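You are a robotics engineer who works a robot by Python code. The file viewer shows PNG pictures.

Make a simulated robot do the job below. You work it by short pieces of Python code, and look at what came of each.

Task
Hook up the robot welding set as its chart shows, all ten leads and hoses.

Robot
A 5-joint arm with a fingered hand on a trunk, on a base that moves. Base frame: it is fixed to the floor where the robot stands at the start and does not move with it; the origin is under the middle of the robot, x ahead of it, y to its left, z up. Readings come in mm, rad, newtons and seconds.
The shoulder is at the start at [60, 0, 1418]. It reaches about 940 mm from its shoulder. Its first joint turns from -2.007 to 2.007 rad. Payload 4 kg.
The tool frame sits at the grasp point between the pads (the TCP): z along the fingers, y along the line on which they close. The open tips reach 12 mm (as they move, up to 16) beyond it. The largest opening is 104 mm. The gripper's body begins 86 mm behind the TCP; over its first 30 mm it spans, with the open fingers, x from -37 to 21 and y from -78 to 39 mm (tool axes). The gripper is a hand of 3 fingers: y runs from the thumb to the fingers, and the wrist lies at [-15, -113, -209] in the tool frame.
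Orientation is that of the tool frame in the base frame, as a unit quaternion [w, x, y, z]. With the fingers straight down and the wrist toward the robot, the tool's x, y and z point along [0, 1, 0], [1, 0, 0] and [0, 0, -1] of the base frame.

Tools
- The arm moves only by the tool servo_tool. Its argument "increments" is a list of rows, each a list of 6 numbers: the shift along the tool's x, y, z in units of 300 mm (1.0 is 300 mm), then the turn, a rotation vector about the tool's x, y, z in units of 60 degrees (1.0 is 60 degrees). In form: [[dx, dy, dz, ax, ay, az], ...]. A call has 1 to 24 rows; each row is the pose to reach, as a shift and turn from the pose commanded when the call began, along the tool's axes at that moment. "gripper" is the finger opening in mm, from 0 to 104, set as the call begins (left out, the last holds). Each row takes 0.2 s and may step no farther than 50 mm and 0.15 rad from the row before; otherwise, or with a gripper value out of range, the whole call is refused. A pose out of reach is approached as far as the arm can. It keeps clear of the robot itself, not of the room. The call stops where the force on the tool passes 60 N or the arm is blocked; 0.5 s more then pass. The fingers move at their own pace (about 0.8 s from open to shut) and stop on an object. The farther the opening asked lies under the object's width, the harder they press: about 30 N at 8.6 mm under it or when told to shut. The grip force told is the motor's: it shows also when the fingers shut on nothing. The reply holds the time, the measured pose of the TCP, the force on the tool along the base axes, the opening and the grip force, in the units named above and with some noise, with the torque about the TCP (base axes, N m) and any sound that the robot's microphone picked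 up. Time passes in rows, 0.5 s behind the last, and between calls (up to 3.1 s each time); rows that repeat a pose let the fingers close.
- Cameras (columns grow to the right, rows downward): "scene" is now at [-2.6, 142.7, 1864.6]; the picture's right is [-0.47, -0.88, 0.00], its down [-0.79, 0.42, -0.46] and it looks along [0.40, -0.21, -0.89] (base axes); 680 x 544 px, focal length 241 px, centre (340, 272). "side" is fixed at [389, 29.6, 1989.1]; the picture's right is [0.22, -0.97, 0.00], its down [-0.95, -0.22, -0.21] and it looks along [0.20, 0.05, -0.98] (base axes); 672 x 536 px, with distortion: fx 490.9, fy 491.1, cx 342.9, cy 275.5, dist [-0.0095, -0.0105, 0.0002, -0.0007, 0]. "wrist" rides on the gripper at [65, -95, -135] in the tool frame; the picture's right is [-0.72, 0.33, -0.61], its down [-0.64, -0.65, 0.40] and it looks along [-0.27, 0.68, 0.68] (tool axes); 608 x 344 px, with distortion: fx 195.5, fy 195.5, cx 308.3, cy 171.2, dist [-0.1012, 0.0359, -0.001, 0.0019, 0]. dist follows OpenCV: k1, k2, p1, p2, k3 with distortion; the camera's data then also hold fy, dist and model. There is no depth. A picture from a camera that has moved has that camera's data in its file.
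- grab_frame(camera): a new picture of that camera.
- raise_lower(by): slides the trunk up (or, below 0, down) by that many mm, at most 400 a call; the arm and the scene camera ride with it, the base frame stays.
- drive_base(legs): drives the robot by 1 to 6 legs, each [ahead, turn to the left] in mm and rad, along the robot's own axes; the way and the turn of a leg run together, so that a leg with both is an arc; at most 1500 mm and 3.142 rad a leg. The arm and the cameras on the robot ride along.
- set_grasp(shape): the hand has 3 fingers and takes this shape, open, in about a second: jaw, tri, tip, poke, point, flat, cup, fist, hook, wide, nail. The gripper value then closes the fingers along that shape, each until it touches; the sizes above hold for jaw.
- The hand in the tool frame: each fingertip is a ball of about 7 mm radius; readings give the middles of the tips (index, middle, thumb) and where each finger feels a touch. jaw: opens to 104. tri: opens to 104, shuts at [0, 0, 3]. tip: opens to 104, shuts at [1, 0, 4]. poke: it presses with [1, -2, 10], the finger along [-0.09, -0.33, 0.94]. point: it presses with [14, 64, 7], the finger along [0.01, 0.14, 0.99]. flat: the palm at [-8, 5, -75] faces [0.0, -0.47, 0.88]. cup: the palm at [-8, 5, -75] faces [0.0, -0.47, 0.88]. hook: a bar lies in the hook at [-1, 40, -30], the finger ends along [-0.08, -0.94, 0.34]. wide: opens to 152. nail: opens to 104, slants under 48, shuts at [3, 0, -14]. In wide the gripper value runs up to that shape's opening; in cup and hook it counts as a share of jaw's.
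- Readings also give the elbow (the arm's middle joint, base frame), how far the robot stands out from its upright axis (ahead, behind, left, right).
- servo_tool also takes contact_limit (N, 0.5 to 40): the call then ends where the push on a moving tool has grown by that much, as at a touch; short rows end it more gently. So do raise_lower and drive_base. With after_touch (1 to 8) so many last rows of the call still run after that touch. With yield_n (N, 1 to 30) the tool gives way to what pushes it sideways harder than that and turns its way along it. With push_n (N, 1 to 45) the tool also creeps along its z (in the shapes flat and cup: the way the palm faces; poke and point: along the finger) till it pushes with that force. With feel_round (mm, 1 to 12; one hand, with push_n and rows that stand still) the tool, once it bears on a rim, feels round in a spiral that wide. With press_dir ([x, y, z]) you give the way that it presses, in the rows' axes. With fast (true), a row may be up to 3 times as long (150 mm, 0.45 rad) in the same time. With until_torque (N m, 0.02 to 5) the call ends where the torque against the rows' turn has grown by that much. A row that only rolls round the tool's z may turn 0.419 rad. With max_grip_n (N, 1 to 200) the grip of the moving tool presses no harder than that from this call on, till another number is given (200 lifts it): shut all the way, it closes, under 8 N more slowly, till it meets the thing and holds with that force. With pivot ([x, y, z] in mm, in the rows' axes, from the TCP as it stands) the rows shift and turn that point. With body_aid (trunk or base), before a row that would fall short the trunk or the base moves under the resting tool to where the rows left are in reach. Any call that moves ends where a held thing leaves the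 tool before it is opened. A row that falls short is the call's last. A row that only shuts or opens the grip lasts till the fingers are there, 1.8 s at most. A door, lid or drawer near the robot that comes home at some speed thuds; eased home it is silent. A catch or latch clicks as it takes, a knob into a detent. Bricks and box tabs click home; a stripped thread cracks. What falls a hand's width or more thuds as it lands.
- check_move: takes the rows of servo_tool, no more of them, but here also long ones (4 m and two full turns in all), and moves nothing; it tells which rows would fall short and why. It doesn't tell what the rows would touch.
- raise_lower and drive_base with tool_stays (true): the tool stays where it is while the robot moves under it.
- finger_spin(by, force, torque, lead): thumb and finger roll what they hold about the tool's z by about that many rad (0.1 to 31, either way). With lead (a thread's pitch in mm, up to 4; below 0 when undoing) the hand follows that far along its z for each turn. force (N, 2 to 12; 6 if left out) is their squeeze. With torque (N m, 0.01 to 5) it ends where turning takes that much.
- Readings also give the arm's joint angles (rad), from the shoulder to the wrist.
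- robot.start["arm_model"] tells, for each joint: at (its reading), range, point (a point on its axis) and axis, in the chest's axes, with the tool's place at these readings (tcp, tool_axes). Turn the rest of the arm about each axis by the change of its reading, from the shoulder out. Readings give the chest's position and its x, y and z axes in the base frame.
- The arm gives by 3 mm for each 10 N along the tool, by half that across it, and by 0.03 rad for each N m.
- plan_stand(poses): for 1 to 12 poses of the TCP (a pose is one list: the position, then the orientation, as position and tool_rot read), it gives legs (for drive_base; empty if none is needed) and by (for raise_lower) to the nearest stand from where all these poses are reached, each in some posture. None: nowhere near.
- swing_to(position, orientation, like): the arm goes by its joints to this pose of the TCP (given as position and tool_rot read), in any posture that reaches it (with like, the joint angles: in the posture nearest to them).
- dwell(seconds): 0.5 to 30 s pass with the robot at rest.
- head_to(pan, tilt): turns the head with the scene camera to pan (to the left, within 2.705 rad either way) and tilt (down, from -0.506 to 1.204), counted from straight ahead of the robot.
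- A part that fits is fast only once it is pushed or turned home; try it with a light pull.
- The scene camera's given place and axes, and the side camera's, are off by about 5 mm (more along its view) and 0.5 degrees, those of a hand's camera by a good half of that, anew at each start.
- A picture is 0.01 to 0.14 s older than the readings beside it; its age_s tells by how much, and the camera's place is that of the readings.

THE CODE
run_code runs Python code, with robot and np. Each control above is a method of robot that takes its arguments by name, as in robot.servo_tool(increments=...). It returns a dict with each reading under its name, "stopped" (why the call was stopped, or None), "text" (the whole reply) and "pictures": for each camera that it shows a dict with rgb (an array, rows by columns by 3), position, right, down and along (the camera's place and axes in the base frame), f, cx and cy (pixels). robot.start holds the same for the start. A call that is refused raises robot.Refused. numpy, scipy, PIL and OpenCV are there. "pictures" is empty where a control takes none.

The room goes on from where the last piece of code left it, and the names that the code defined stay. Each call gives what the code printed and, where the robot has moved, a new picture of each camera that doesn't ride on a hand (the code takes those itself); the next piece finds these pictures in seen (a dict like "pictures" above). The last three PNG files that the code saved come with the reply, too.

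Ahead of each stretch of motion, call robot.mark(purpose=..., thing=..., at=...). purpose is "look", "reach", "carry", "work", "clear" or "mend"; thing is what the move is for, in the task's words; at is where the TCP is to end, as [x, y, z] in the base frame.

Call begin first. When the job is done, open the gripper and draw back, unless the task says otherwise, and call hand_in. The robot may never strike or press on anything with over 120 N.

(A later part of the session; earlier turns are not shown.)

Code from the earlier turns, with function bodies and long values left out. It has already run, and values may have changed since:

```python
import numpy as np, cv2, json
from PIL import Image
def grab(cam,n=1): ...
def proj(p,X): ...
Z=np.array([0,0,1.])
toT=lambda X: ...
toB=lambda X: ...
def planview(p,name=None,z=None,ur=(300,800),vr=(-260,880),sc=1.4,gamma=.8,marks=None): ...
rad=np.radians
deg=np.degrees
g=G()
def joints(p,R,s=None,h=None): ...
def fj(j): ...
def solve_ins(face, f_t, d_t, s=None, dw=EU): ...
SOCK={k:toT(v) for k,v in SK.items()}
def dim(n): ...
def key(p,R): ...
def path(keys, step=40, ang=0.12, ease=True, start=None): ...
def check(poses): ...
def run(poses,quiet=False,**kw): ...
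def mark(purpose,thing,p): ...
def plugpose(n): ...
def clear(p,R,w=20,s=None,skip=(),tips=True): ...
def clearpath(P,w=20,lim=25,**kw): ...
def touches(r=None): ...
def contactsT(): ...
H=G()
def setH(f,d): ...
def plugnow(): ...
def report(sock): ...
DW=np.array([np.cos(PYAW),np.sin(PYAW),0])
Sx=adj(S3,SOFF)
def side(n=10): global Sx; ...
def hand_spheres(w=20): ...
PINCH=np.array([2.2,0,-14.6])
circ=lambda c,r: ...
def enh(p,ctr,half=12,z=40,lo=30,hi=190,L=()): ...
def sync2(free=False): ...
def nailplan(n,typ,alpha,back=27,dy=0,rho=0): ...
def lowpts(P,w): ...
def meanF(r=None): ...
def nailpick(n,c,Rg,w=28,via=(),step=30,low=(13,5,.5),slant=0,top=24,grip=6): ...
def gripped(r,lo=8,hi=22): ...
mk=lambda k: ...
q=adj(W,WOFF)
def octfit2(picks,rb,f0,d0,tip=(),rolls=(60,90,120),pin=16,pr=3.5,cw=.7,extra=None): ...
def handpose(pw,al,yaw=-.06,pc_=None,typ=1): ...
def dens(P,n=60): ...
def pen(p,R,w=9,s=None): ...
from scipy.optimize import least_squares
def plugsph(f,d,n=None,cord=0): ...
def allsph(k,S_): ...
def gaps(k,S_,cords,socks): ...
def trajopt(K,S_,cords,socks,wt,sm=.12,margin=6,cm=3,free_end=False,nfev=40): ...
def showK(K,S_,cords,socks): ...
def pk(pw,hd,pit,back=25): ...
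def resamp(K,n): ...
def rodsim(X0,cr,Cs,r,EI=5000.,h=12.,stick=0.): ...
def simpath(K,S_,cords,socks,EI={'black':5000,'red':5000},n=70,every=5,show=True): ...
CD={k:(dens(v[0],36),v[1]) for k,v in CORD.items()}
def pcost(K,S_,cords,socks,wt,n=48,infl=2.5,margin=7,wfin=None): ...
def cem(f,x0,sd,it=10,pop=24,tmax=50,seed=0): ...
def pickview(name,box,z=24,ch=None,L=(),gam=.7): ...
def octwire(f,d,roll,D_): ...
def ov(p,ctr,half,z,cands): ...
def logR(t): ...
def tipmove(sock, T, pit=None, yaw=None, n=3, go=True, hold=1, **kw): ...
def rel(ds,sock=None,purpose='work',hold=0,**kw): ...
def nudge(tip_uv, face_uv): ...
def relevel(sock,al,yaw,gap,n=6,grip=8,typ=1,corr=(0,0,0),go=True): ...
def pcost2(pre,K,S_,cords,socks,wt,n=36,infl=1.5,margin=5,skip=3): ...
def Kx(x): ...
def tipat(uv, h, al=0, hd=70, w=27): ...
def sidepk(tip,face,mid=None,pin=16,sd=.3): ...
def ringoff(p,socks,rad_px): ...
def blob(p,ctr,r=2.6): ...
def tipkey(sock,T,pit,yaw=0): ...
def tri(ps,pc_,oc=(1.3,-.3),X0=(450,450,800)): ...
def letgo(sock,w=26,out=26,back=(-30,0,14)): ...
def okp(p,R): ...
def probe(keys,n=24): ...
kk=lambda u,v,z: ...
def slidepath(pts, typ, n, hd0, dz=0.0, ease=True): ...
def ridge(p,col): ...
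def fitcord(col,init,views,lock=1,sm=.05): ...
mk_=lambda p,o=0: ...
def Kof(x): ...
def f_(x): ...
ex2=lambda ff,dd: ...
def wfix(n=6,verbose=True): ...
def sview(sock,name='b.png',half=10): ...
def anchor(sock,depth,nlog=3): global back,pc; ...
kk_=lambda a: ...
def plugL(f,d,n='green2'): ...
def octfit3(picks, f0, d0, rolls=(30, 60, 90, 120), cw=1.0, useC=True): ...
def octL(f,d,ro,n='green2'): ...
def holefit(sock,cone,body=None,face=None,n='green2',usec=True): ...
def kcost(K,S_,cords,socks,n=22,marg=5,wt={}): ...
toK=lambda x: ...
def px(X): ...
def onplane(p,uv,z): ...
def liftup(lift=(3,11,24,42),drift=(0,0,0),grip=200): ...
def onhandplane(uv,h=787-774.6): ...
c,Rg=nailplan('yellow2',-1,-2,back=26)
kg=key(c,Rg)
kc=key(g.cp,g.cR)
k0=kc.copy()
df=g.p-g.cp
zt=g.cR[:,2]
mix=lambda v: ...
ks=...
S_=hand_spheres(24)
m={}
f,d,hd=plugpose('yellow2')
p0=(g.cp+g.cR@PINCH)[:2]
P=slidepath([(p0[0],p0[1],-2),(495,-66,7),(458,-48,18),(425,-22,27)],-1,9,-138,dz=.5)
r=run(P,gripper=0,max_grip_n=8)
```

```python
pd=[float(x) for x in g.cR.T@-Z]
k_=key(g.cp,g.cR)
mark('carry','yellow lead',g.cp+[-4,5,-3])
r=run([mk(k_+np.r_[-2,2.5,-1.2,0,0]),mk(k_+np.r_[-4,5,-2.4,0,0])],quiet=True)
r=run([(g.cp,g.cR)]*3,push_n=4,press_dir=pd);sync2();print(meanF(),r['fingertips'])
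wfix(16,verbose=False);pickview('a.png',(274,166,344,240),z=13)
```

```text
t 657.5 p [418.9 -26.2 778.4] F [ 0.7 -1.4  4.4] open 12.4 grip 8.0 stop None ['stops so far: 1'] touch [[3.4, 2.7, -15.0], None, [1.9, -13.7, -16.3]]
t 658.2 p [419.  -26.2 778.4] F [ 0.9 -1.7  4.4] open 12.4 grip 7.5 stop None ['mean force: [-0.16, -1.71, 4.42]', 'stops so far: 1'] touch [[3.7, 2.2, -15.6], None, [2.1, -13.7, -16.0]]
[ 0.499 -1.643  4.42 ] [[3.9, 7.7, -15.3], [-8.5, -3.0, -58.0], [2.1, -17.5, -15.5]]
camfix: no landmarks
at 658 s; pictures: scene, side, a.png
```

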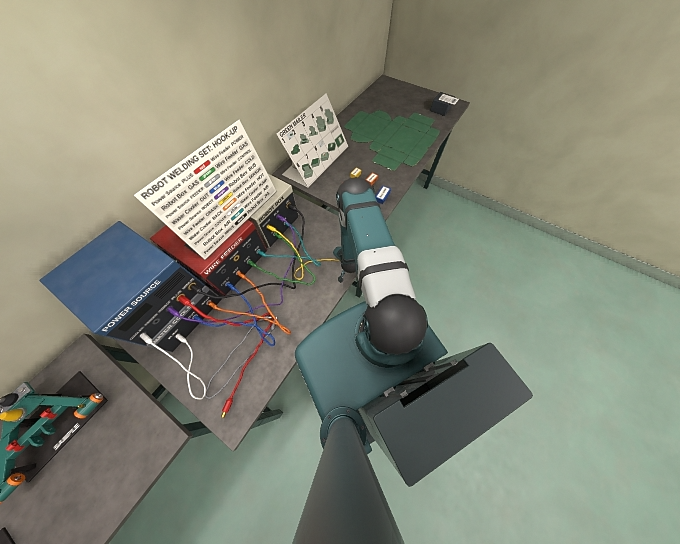

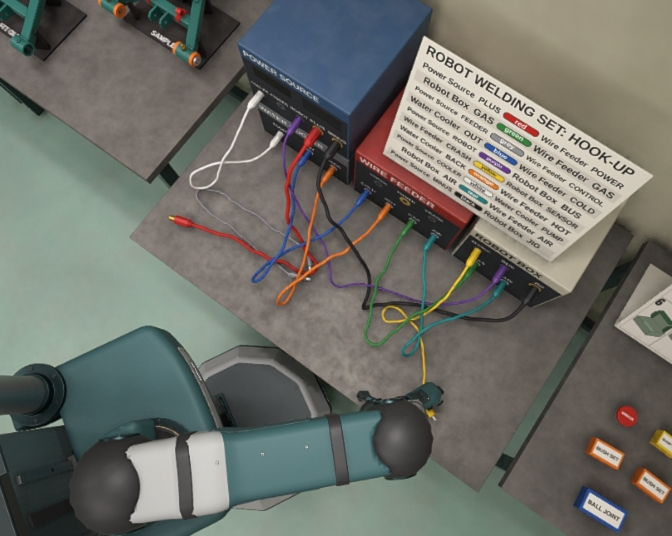

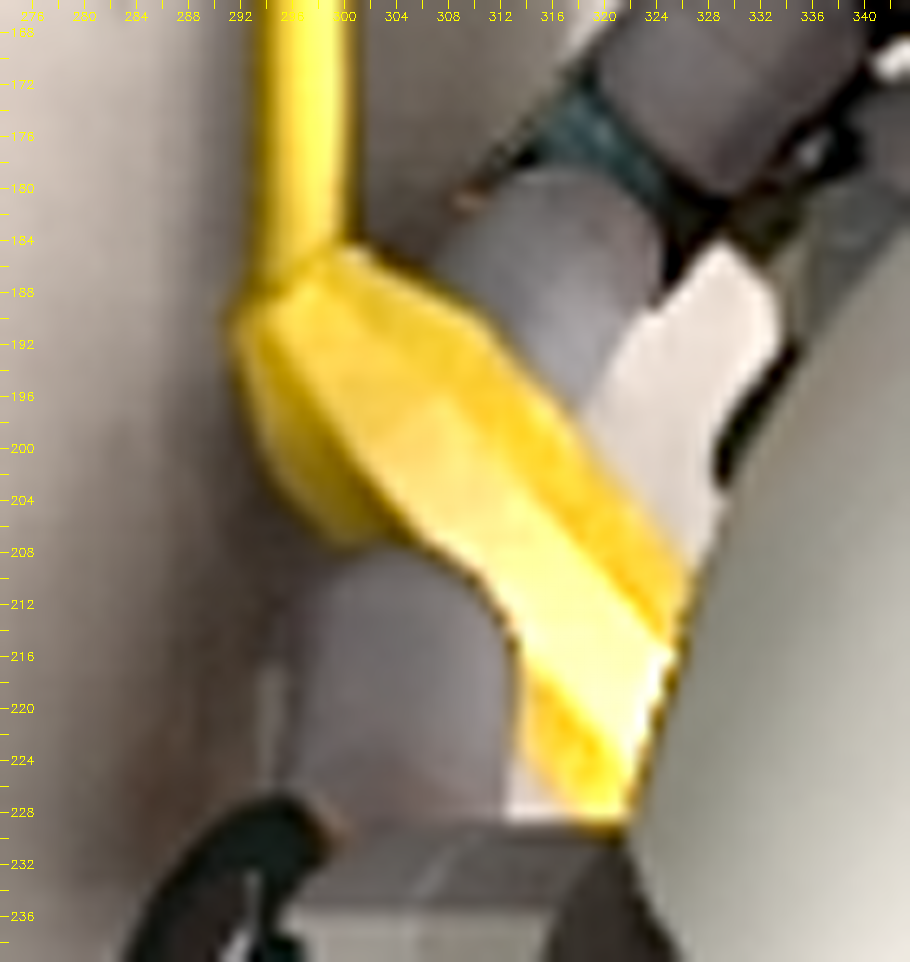

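```python
side(24)
def axfit(cone,ax,extra=None,n=None,cw=.7):
    D_=dim(n or H.n);m=np.mean(contactsT(),0)
    def un(x):
        d=np.array([x[3],x[4],x[5]]);d/=np.linalg.norm(d);return g.p+g.R@x[:3],g.R@d
    def rs(x):
        f,d=un(x);r=list((proj(q,toB(f-(D_['L']+D_['CE'])*d)).ravel()-cone)/.7)
        a,b=proj(q,toB(np.array([f,f-30*d])));t=(b-a)/np.linalg.norm(b-a)
        for u_ in ax:e=np.array(u_)-a;r.append((t[0]*e[1]-t[1]*e[0])/.5)
        r+=list(((m-f)-((m-f)@d)*d)/cw);r.append((np.linalg.norm(x[3:])-1)*10)
        if extra is not None:r+=list(extra(f,d))
        return np.array(r)
    o=least_squares(rs,[-22,-5,-10,-1,-.1,.2]);f,d=un(o.x);print('res',o.fun.round(1));print('in hand',(g.R.T@(f-g.p)).round(1),(g.R.T@d).round(3),'alpha %.1f'%deg(np.arcsin((g.R.T@d)[2])),'back %.1f'%((f-m)@d),'pitch %.1f heading %.1f'%(deg(np.arcsin(d[2])),deg(np.arctan2(d[1],d[0]))));return f,d
f,d=axfit((296.3,186.8),[(303.3,196.3),(319.3,217.3)])
c_=proj(Sx,toB(f)).ravel()
Image.fromarray(np.hstack([enh(Sx,c_,12,28,lo=15,hi=250),enh(Sx,c_,12,28,lo=15,hi=250,L=plugL(f,d,'yellow2'))])).save('b.png');print(c_)
pickview('a.png',(274,166,344,240),z=13,L=plugL(f,d,'yellow2'))
for al in(10,14,18,22,26):
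    p_,R_=handpose(SOCK['WF_CRASH']-DW*(27+9),al,-.15,pc_=np.array([3,-5,-15.5]),typ=-1);c_=clear(p_,R_,12)
    print(al,{k:(round(float(v[0]),1),int(v[1])) for k,v in c_.items() if v[0]<16},fj(joints(p_,R_)))
```

```text
res [-0.1  0.1  0.   0.2 -0.5  0.1 -0.4  0. ]
in hand [-17.9 -17.8 -22.7] [-0.83  -0.493 -0.262] alpha -15.2 back 25.0 pitch 37.6 heading -143.7
[427.064 415.432]
10 {'WF': (-0.4, 28)} D677 r641 radial-6 j1 22 j2 1.53 j4 0.72 j6 0.85 roll-109 pitch87
14 {'WF': (6.0, 28)} D664 r628 radial-6 j1 22 j2 1.47 j4 0.85 j6 0.72 roll-112 pitch84
18 {'WF': (12.5, 28)} D652 r615 radial-6 j1 22 j2 1.43 j4 0.95 j6 0.61 roll-114 pitch81
22 {} D640 r602 radial-6 j1 22 j2 1.39 j4 1.04 j6 0.50 roll-117 pitch78
26 {} D629 r589 radial-6 j1 22 j2 1.36 j4 1.11 j6 0.40 roll-120 pitch75
at 658 s; pictures: b.png, a.png
```

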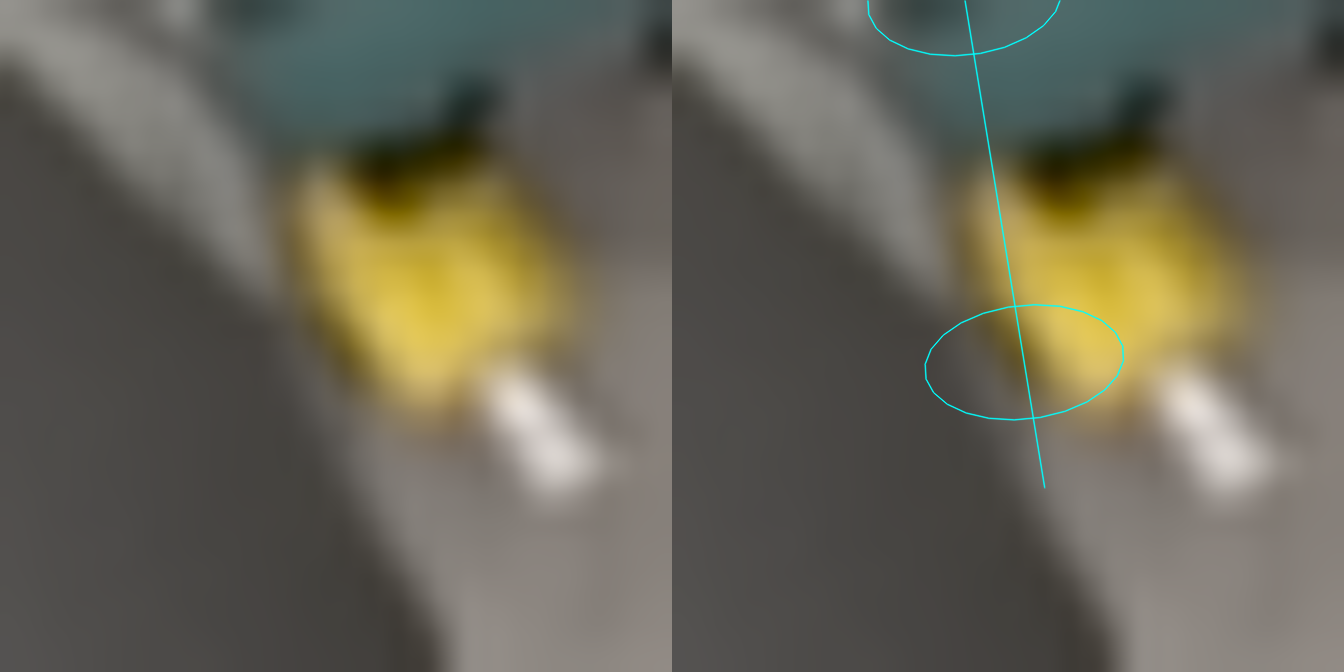

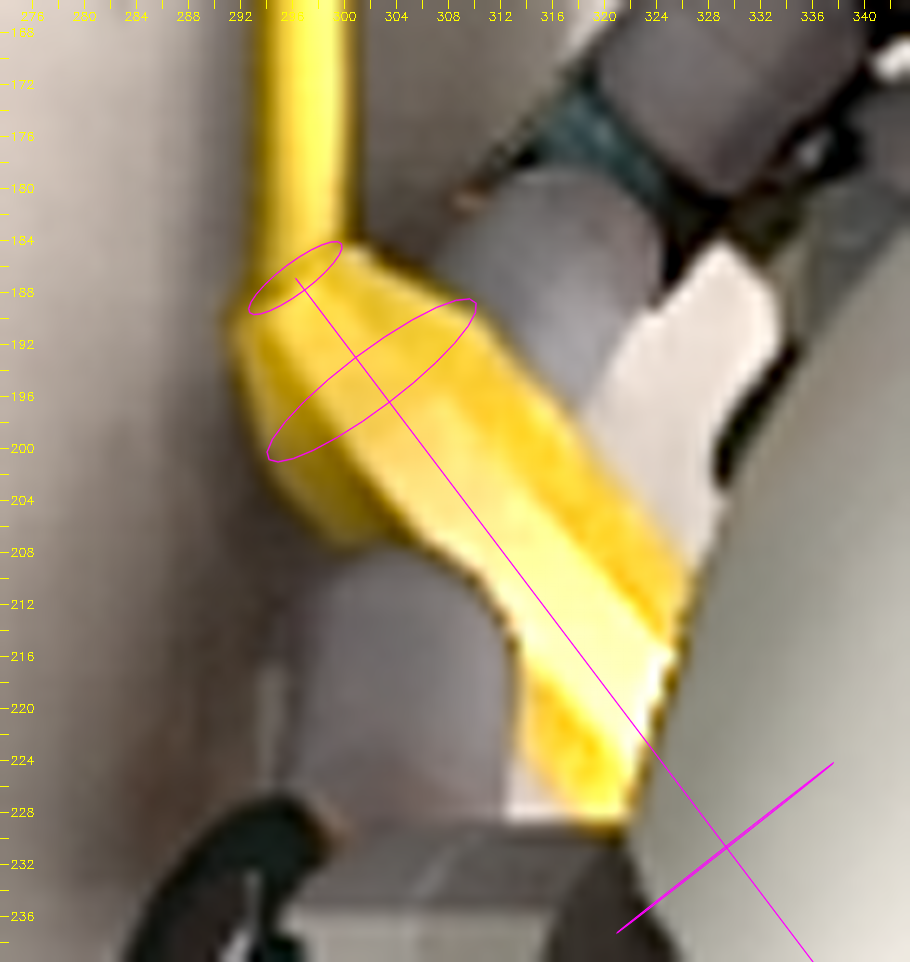

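```python
f,d=axfit((296.3,186.8),[(303.3,196.3),(319.3,217.3)],extra=sidepk((435.5,419.7),(431.7,414.6),pin=12,sd=.4))
setH(f,d)
Image.fromarray(np.hstack([enh(Sx,c_ if np.size(c_)==2 else (427,415),12,28,lo=15,hi=250,L=plugL(f,d,'yellow2'))])).save('b.png')
pickview('a.png',(274,166,344,240),z=13,L=plugL(f,d,'yellow2'))
```

```text
res [-0.1  0.2  0.   0.2 -0.5  0.1 -0.4 -0.   0.  -0.  -0.7  0.5]
in hand [-20.6  -7.3 -10.5] [-0.969 -0.077  0.233] alpha 13.5 back 24.1 pitch 13.4 heading -109.8
at 658 s; pictures: b.png, a.png
```

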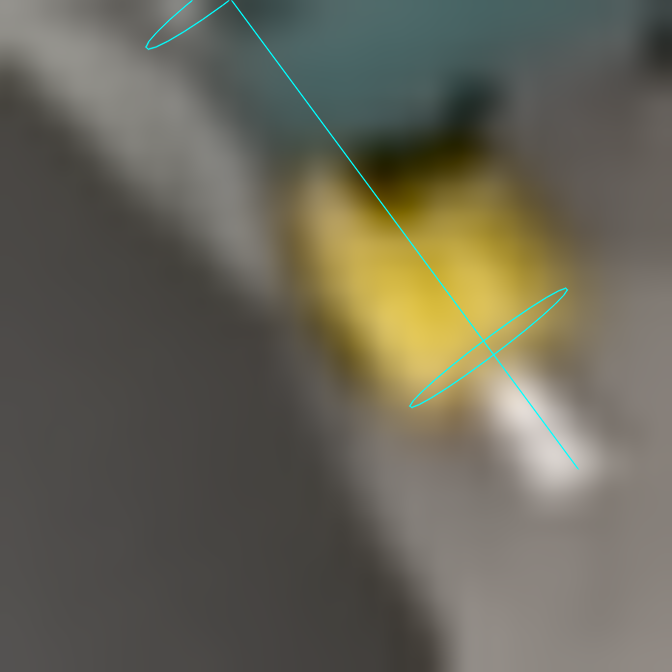

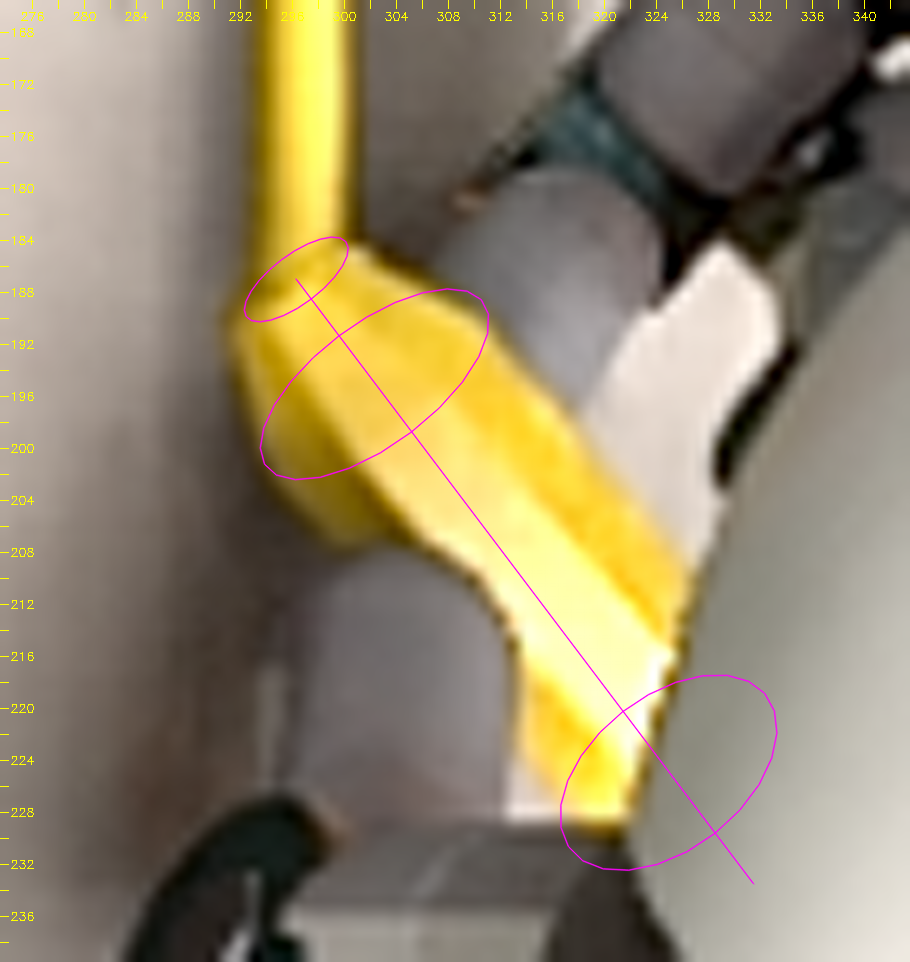

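```python
k_=key(g.cp,g.cR)
P=[mk(k_+np.r_[0,0,1.5,0,0]),mk(k_+np.r_[-1,1,4,0,0])]+path([pk((400,22,802),-110,12,24),pk((384,80,812),-108,10,24),pk((384,128,828),-98,10,24)],step=26,start=k_+np.r_[-1,1,4,0,0])
print(check(P)[:25],lowpts(P,12))
mark('carry','yellow lead',P[-1][0]);r=run(P,gripper=0,max_grip_n=16);print(r['fingertips'])
wfix(16,verbose=False);pickview('a.png',(274,166,344,240),z=13,L=plugL(*plugnow(),'yellow2'));side(12);planview(Sx,'b.png',ur=(300,700),vr=(-150,330),sc=2)
Image.fromarray(cv2.resize(q['rgb'],None,fx=2,fy=2,interpolation=cv2.INTER_CUBIC)).save('c.png')
```

```text
every row is in reach
fin [2, 4, 7, 12, 16, 19, 24, 30, 36, 38]
t 660.7 p [387.1 116.9 814.7] F [ 0.1  0.7 -0.8] open 6.9 grip 16.2 stop None ['stops so far: 1'] touch [[5.2, 4.7, -12.7], None, [2.4, -10.7, -14.2]]
   off [-0.7 -1.9  0.7] [-0.3   0.16  0.06]
[[4.9, 9.2, -12.5], [-8.5, -3.0, -58.0], [2.3, -14.7, -14.7]]
camfix: no landmarks
at 661 s; pictures: scene, side, a.png, b.png, c.png
```

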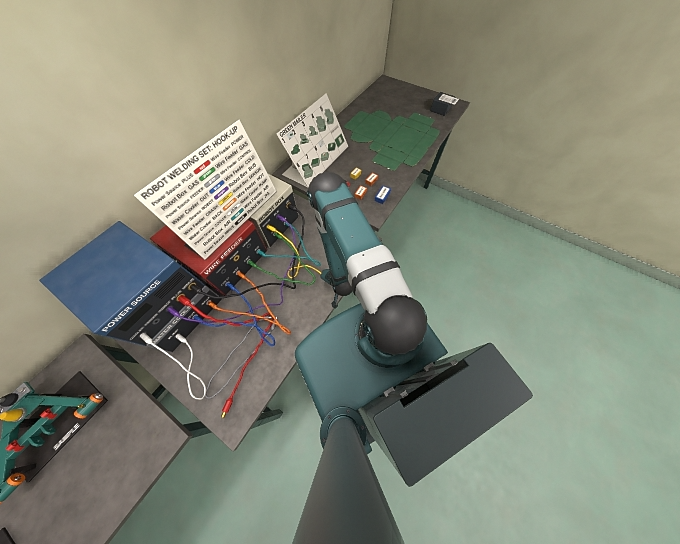

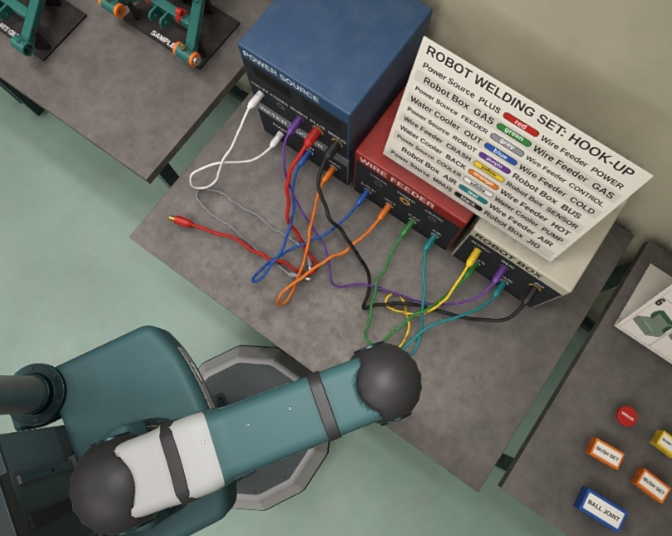

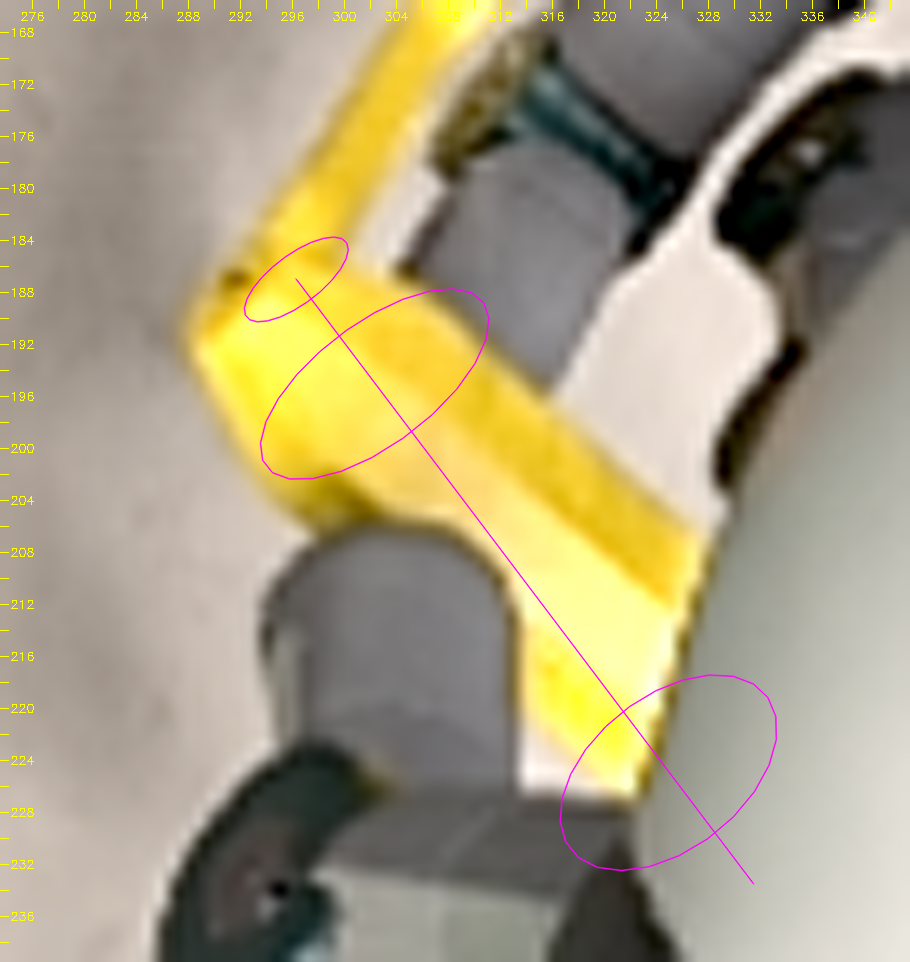

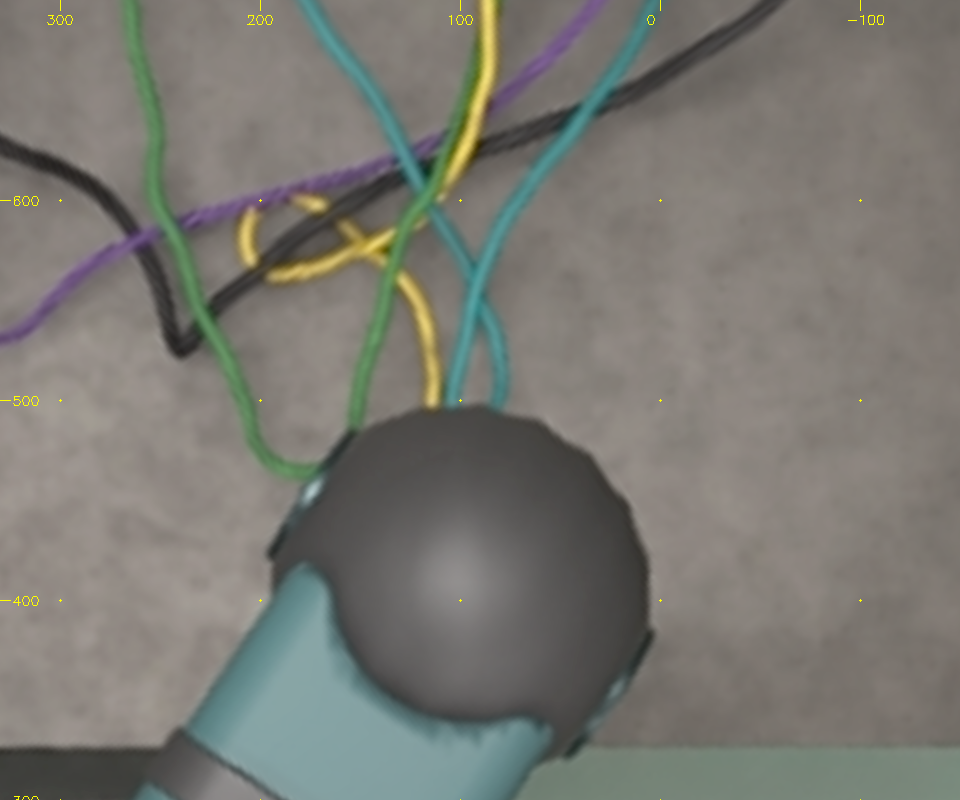

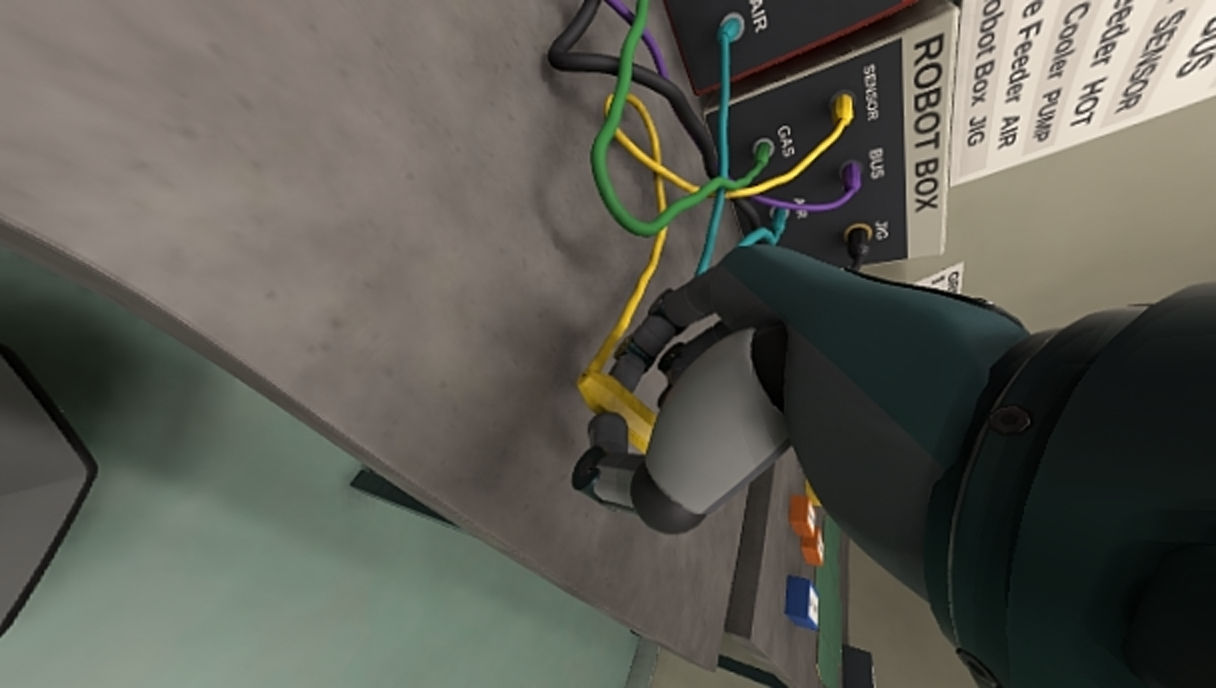

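```python
f,d=axfit((292.3,188.3),[(301,196.3),(319.5,213.5)],extra=lambda f,d:[((g.R.T@d)[1]+.05)/.03]);setH(f,d)
C2=SOCK['WF_CRASH'];pc=np.mean([touches()[0],touches()[2]],0);back=(H.f-pc)@H.d;print(pc,back)
CD['greenW']=(dens([(722,264,834),(670,258,832),(610,248,828),(550,228,822),(490,202,815),(466,180,812),(480,155,814),(540,140,828),(590,120,845),(660,88,838),(722,78,834)],60),3.2)
S_=np.vstack([hand_spheres(8),plugsph(H.f,H.d)])
def entrykey(sock,T,alh,typ):
    # hand leaned as if the plug had lean alh; the real pin tip put at socket+T
    tt=H.f+dim(H.n)['pin']*H.d;dt=np.array([typ*np.cos(rad(alh)),H.d[1],np.sin(rad(alh))]);dt/=np.linalg.norm(dt)
    return key(*solve_ins(SOCK[sock]+DW*T[0]+np.array([0,T[1],T[2]]),tt,dt,None,DW))
al0=deg(np.arcsin(H.d[2]));kE=entrykey('WF_CRASH',(-13,0,0),al0+12,-1);R_=mk(kE)[1];dE=R_@H.d;hE,pE=deg(np.arctan2(dE[1],dE[0])),deg(np.arcsin(dE[2]));print('entry heading %.1f pitch %.1f'%(hE,pE))
ks=[pk((396,152,872),-82,10,back),pk((462,184,912),-52,10,back),pk((560,203,928),-20,10,back),pk((660,215,916),hE-3,pE,back),kE+np.r_[-14,-1,0,0,0],kE]
P=path(ks,step=36,ang=.12);m={}
for i,p_ in enumerate(P):
    for n,v in gaps(key(*p_),S_,CD,['WF_AIR','WF_HOT','WF_GAS','RB_SENSOR']).items():
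        if v.min()<m.get(n,(25,))[0]:m[n]=(int(v.min()),i)
print(len(P),m,check(P)[:25],clearpath(P,8))
for T in(0,3):print(clear(*mk(entrykey('WF_CRASH',(T,0,0),al0+12,-1)),8)['WF'],fj(joints(*mk(entrykey('WF_CRASH',(T,0,0),al0+12,-1)))))
```

```text
res [ 0.  -0.   0.1  0.  -0.2 -0.  -0.1 -0.   0. ]
in hand [-21.9  -4.2 -12.9] [-0.998 -0.05   0.026] alpha 1.5 back 25.8 pitch 22.2 heading -95.6
[  3.8   -3.   -13.45] 25.759497044457888
entry heading 7.7 pitch 9.3
21 {'panel': (12, 20)} every row is in reach
fin {'WF': (20.9, 28, 20)}
(np.float64(8.266088214688558), np.int64(28)) D657 r619 radial-7 j1 22 j2 1.45 j4 0.91 j6 0.62 roll-107 pitch81
(np.float64(5.3978854212193355), np.int64(28)) D660 r622 radial-7 j1 22 j2 1.46 j4 0.88 j6 0.64 roll-107 pitch81
at 661 s; pictures: scene, side
```

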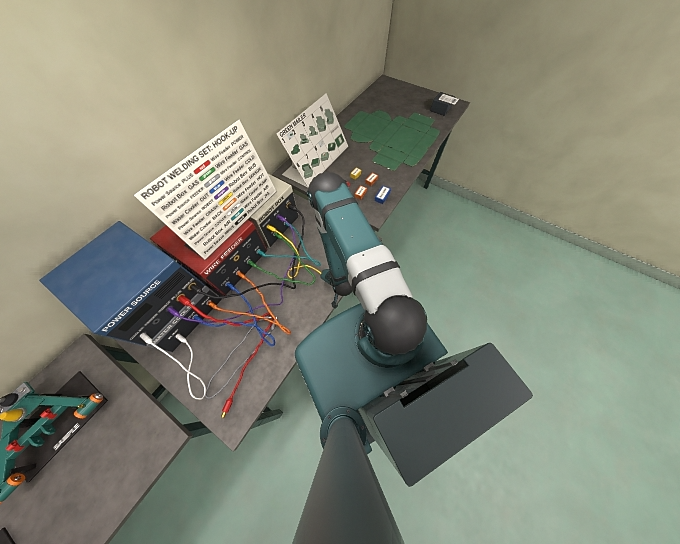

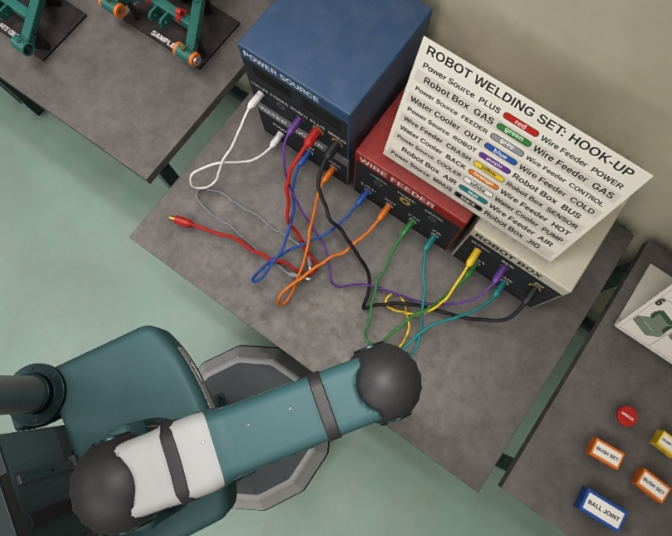

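```python
mark('carry','yellow lead',P[-1][0]);r=run(P)
wfix(16);sync2(True);report('WF_CRASH');print(r['fingertips'],toT(r['wrist_torque']))
pickview('a.png',(274,166,354,260),z=10,L=plugL(*plugnow(),'yellow2')+[circ(C2,4.5),circ(C2,11.7)])
sview('WF_CRASH','b.png',half=14)
planview(Sx,'c.png',ur=(400,800),vr=(-50,350),sc=2)
```

```text
t 665.3 p [725.8 213.8 896.2] F [-0.6 -1.3 -0.1] open 5.5 grip 15.6 stop None ['stops so far: 1'] touch [[4.9, 5.7, -12.5], None, [2.1, -9.3, -13.4]]
   off [ 1.7  0.7 -0.2] [ 0.03 -0.05 -0.2 ]
camfix2 pts 129 [ 1.22 -0.56  0.75] sd [0.2  0.24 0.1 ] rms px 0.13 bias -0.17
tip-socket [-10.7   1.9  -0.5] face gap 22.5 yaw 7.4 pitch 9.4
[[3.2, 8.9, -12.6], [-8.5, -3.0, -58.0], [2.3, -14.7, -14.7]] [0.009 0.004 0.04 ]
at 665 s; pictures: scene, side, a.png, b.png, c.png
```

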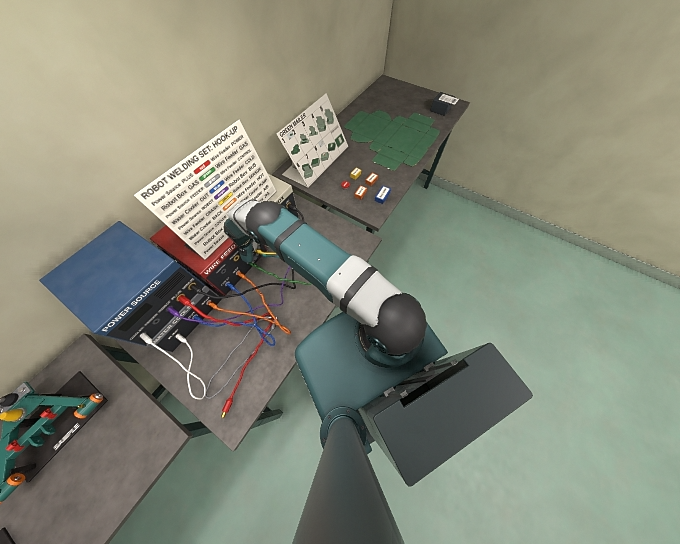

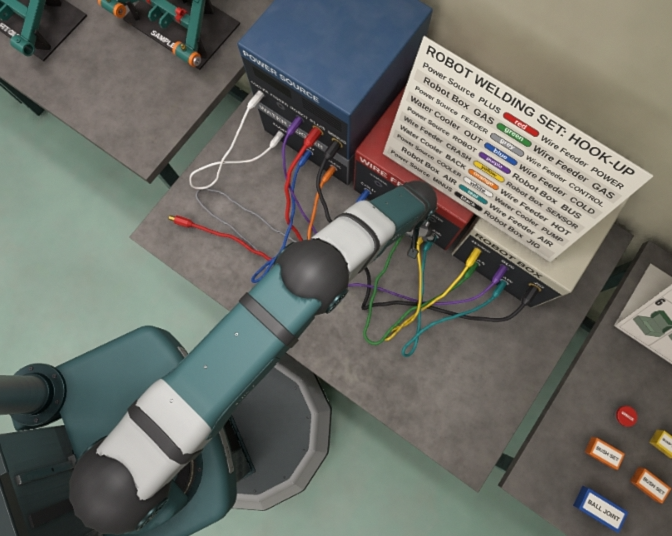

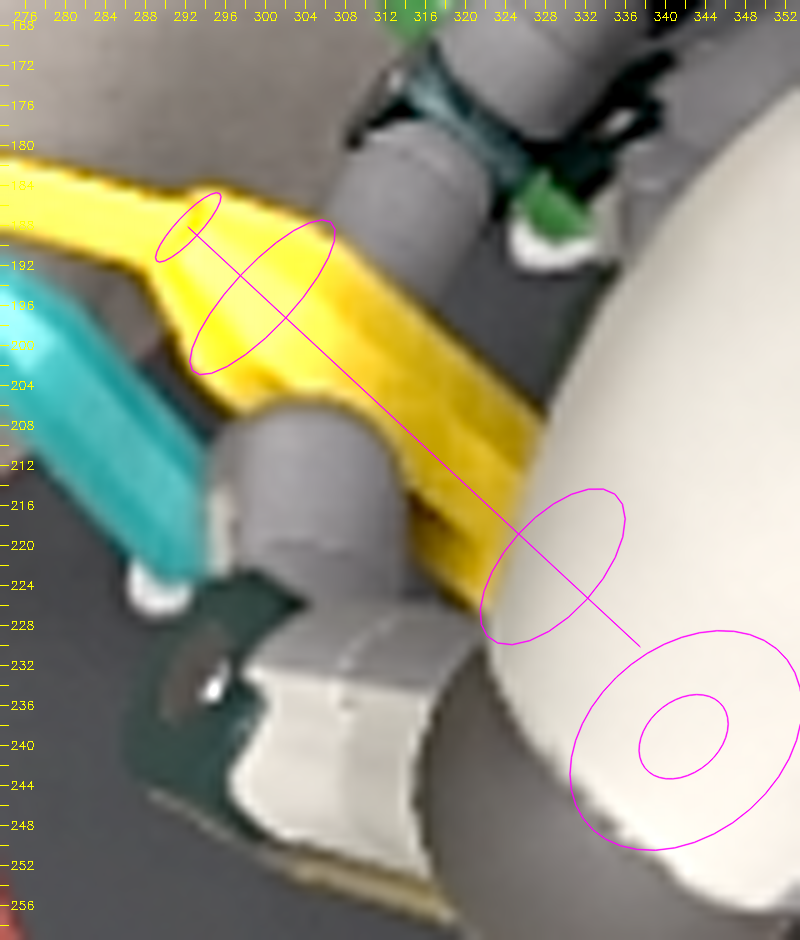

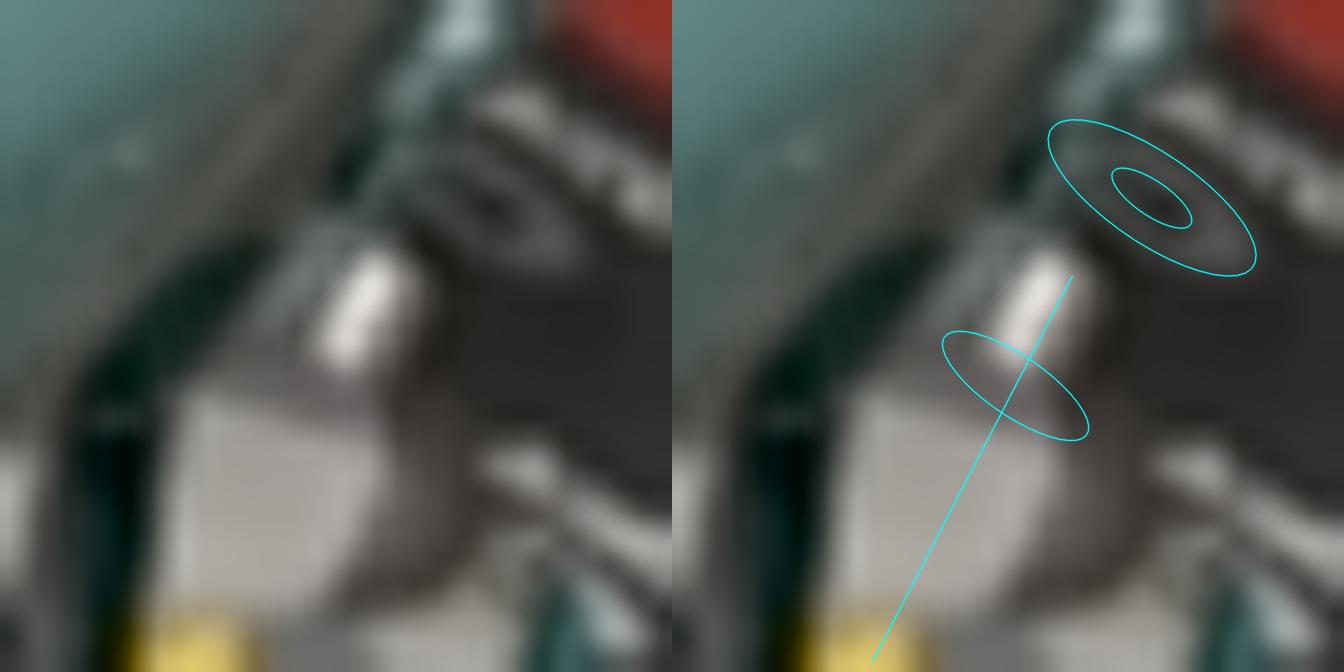

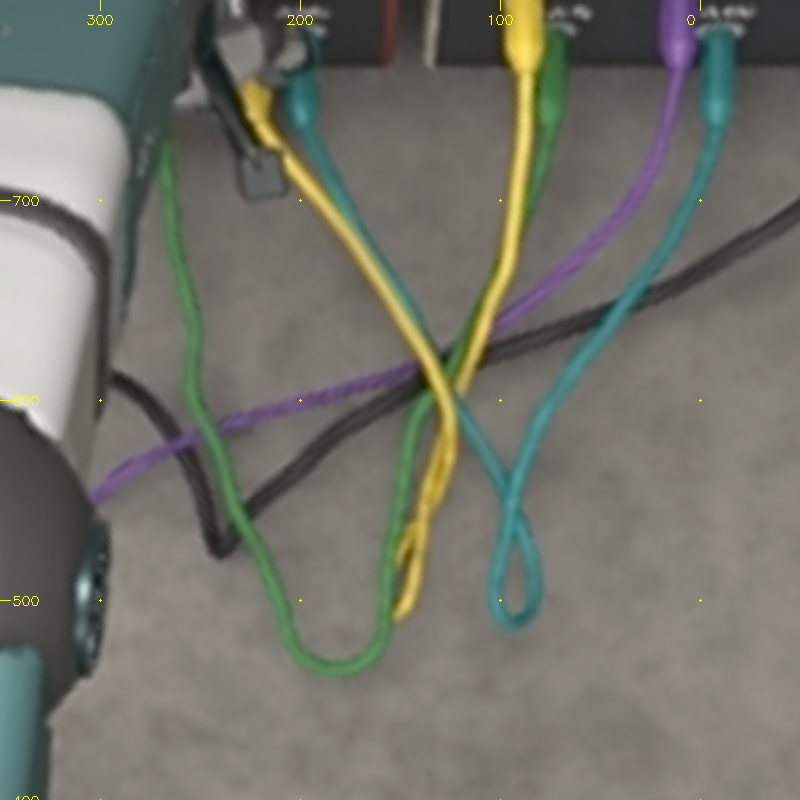

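```python
side(48)
f,d=plugnow();ctr=proj(Sx,toB(f+4*d)).ravel();x0,y0=int(ctr[0]-14),int(ctr[1]-14)
zp=lambda X,Y:np.array([x0+X/24-.5,y0+Y/24-.5])
c2=proj(Sx,toB(C2-DW*6)).ravel()
Image.fromarray(np.hstack([enh(Sx,c2,8,44,lo=15,hi=130),enh(Sx,c2,8,44,lo=15,hi=130,L=[circ(C2,4.5),circ(C2,11.7),circ(f+12*d,4.5),np.array([f,f+12*d])])])).save('b.png')
pickview('a.png',(282,176,334,232),z=18,ch=(.5,.7,0))
```

```text
at 665 s; pictures: b.png, a.png
```

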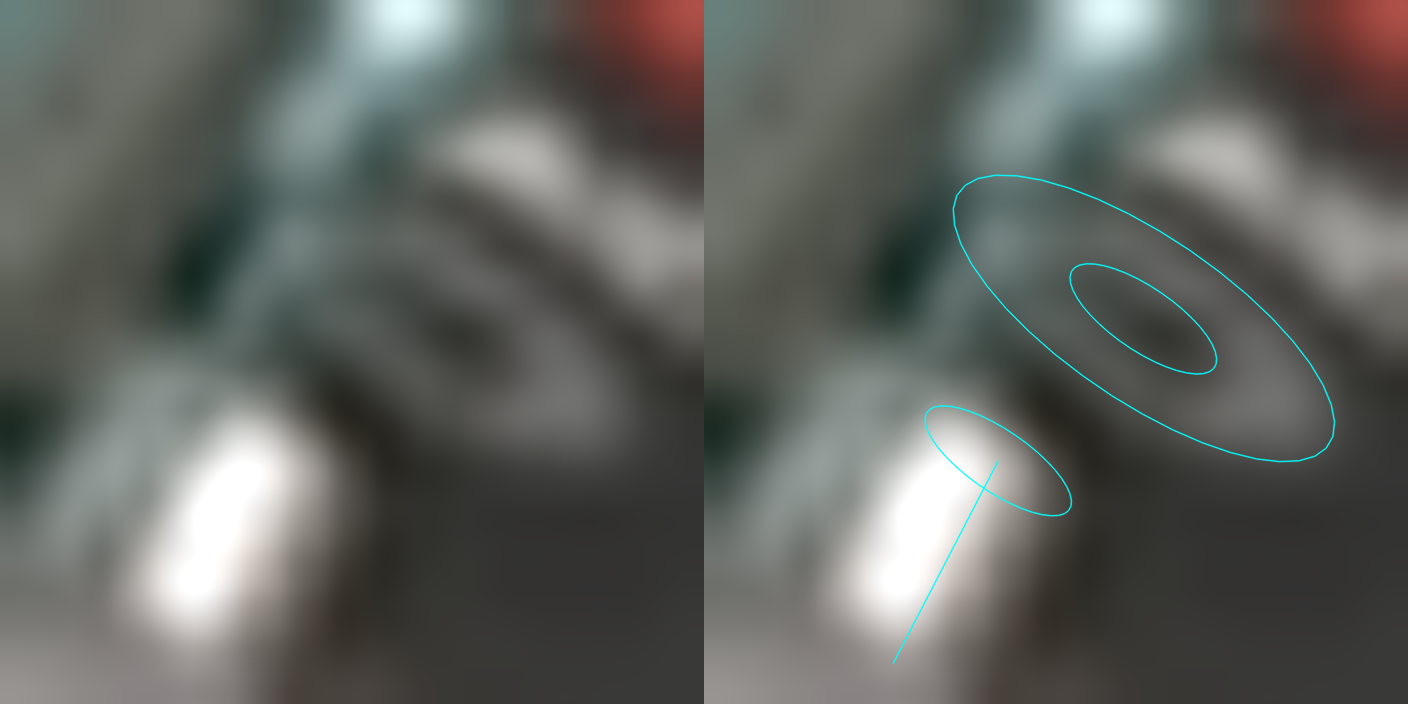

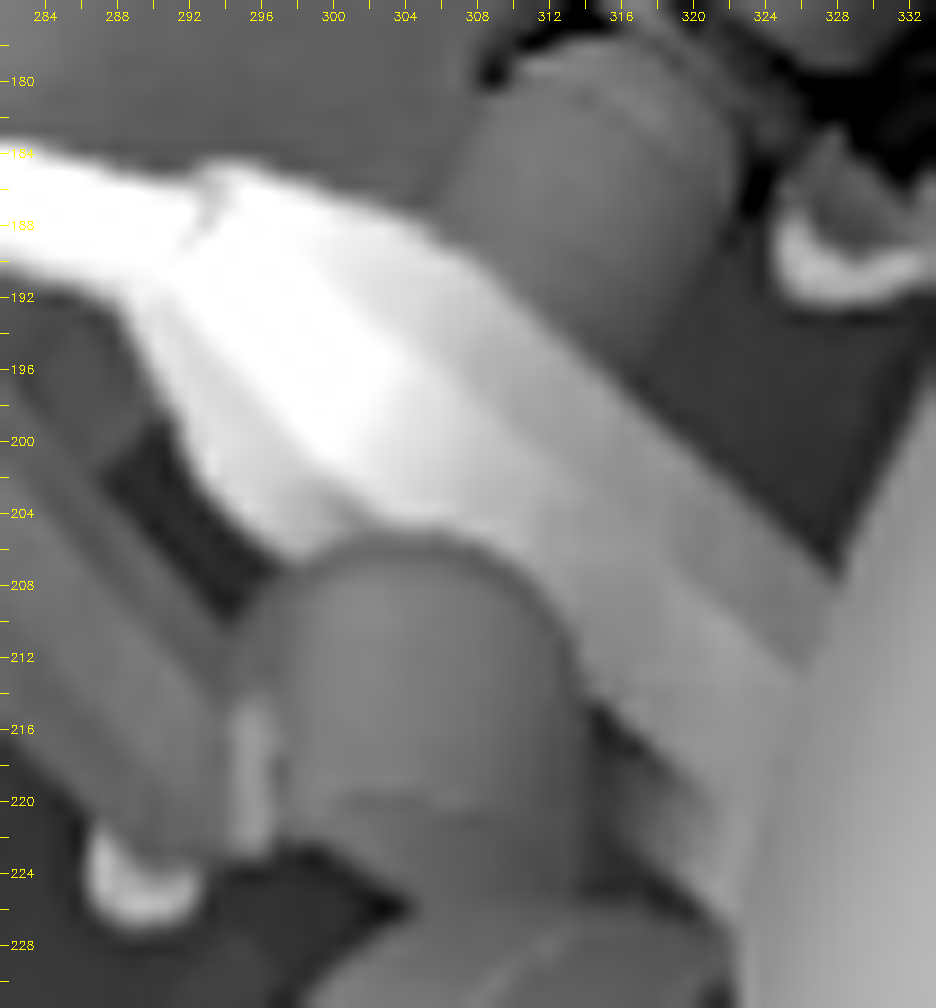

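```python
f0,d0=plugnow();a0,b0=proj(Sx,toB(np.array([f0+12*d0,f0])))
tip=a0+[-.6,-.35];face=b0+[-.7,-.3]
def ex(f,d):
    a,b=proj(Sx,toB(np.array([f+12*d,f])));t=(a-b)/np.linalg.norm(a-b);cr=lambda e:t[0]*e[1]-t[1]*e[0]
    return [cr(a-tip)/.25,cr(b-face)/.35,(a-tip)@t/.4]
f,d=axfit((291.3,188.3),[(300,196),(322.2,214.7)],extra=ex)
setH(f,d);report('WF_CRASH')
print(toT(q['position'])-C2,toT(Sx['position'])-C2)
```

```text
res [-0.   0.  -0.3 -0.1 -0.1  0.5 -0.  -0.  -0.3  0.6 -0. ]
in hand [-21.9  -3.4 -13.8] [-0.998 -0.05  -0.043] alpha -2.4 back 25.5 pitch 12.4 heading 10.0
tip-socket [-11.2   3.7   0.3] face gap 22.7 yaw 9.9 pitch 12.4
[-130.419  -12.733  134.319] [-417.648  -48.295 1077.398]
at 665 s; pictures: none, as the robot has not moved
```

```python
f,d=plugnow();kA=key(g.p,g.R);kB=entrykey('WF_CRASH',(-2.2,-.3,-.4),11.5,-1);kc=key(g.cp,g.cR)
print((kB-kA).round(3),clear(*mk(entrykey('WF_CRASH',(3,0,0),11.5,-1)),8)['WF'])
P=[mk(kc+(kB-kA)*a) for a in(.3,.65,.9,1,1)]
mark('carry','yellow lead',P[-1][0]);r=run(P);wfix(16,verbose=False);report('WF_CRASH');side(48);f,d=plugnow()
c2=proj(Sx,toB(C2-DW*4)).ravel()
Image.fromarray(np.hstack([enh(Sx,c2,8,44,lo=15,hi=130),enh(Sx,c2,8,44,lo=15,hi=130,L=[circ(C2,4.5),circ(C2,11.7),circ(f+12*d,4.5),np.array([f,f+12*d])])])).save('b.png')
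pickview('a.png',(274,166,354,260),z=10,L=plugL(*plugnow(),'yellow2')+[circ(C2,4.5),circ(C2,11.7)])
```

```text
[ 8.263 -3.313  0.071  0.029  0.014] (np.float64(1.929237583036297), np.int64(28))
t 666.7 p [733.4 209.5 896.5] F [-0.8 -1.1 -0.6] open 5.5 grip 16.1 stop None ['stops so far: 1'] touch [[4.3, 6.0, -12.9], None, [2.4, -10.0, -14.2]]
   off [-1.2 -2.4  0.6] [-0.07 -0.07  0.18]
tip-socket [-2.4 -1.1  0.4] face gap 14.1 yaw 9.2 pitch 10.8
at 667 s; pictures: scene, side, b.png, a.png
```

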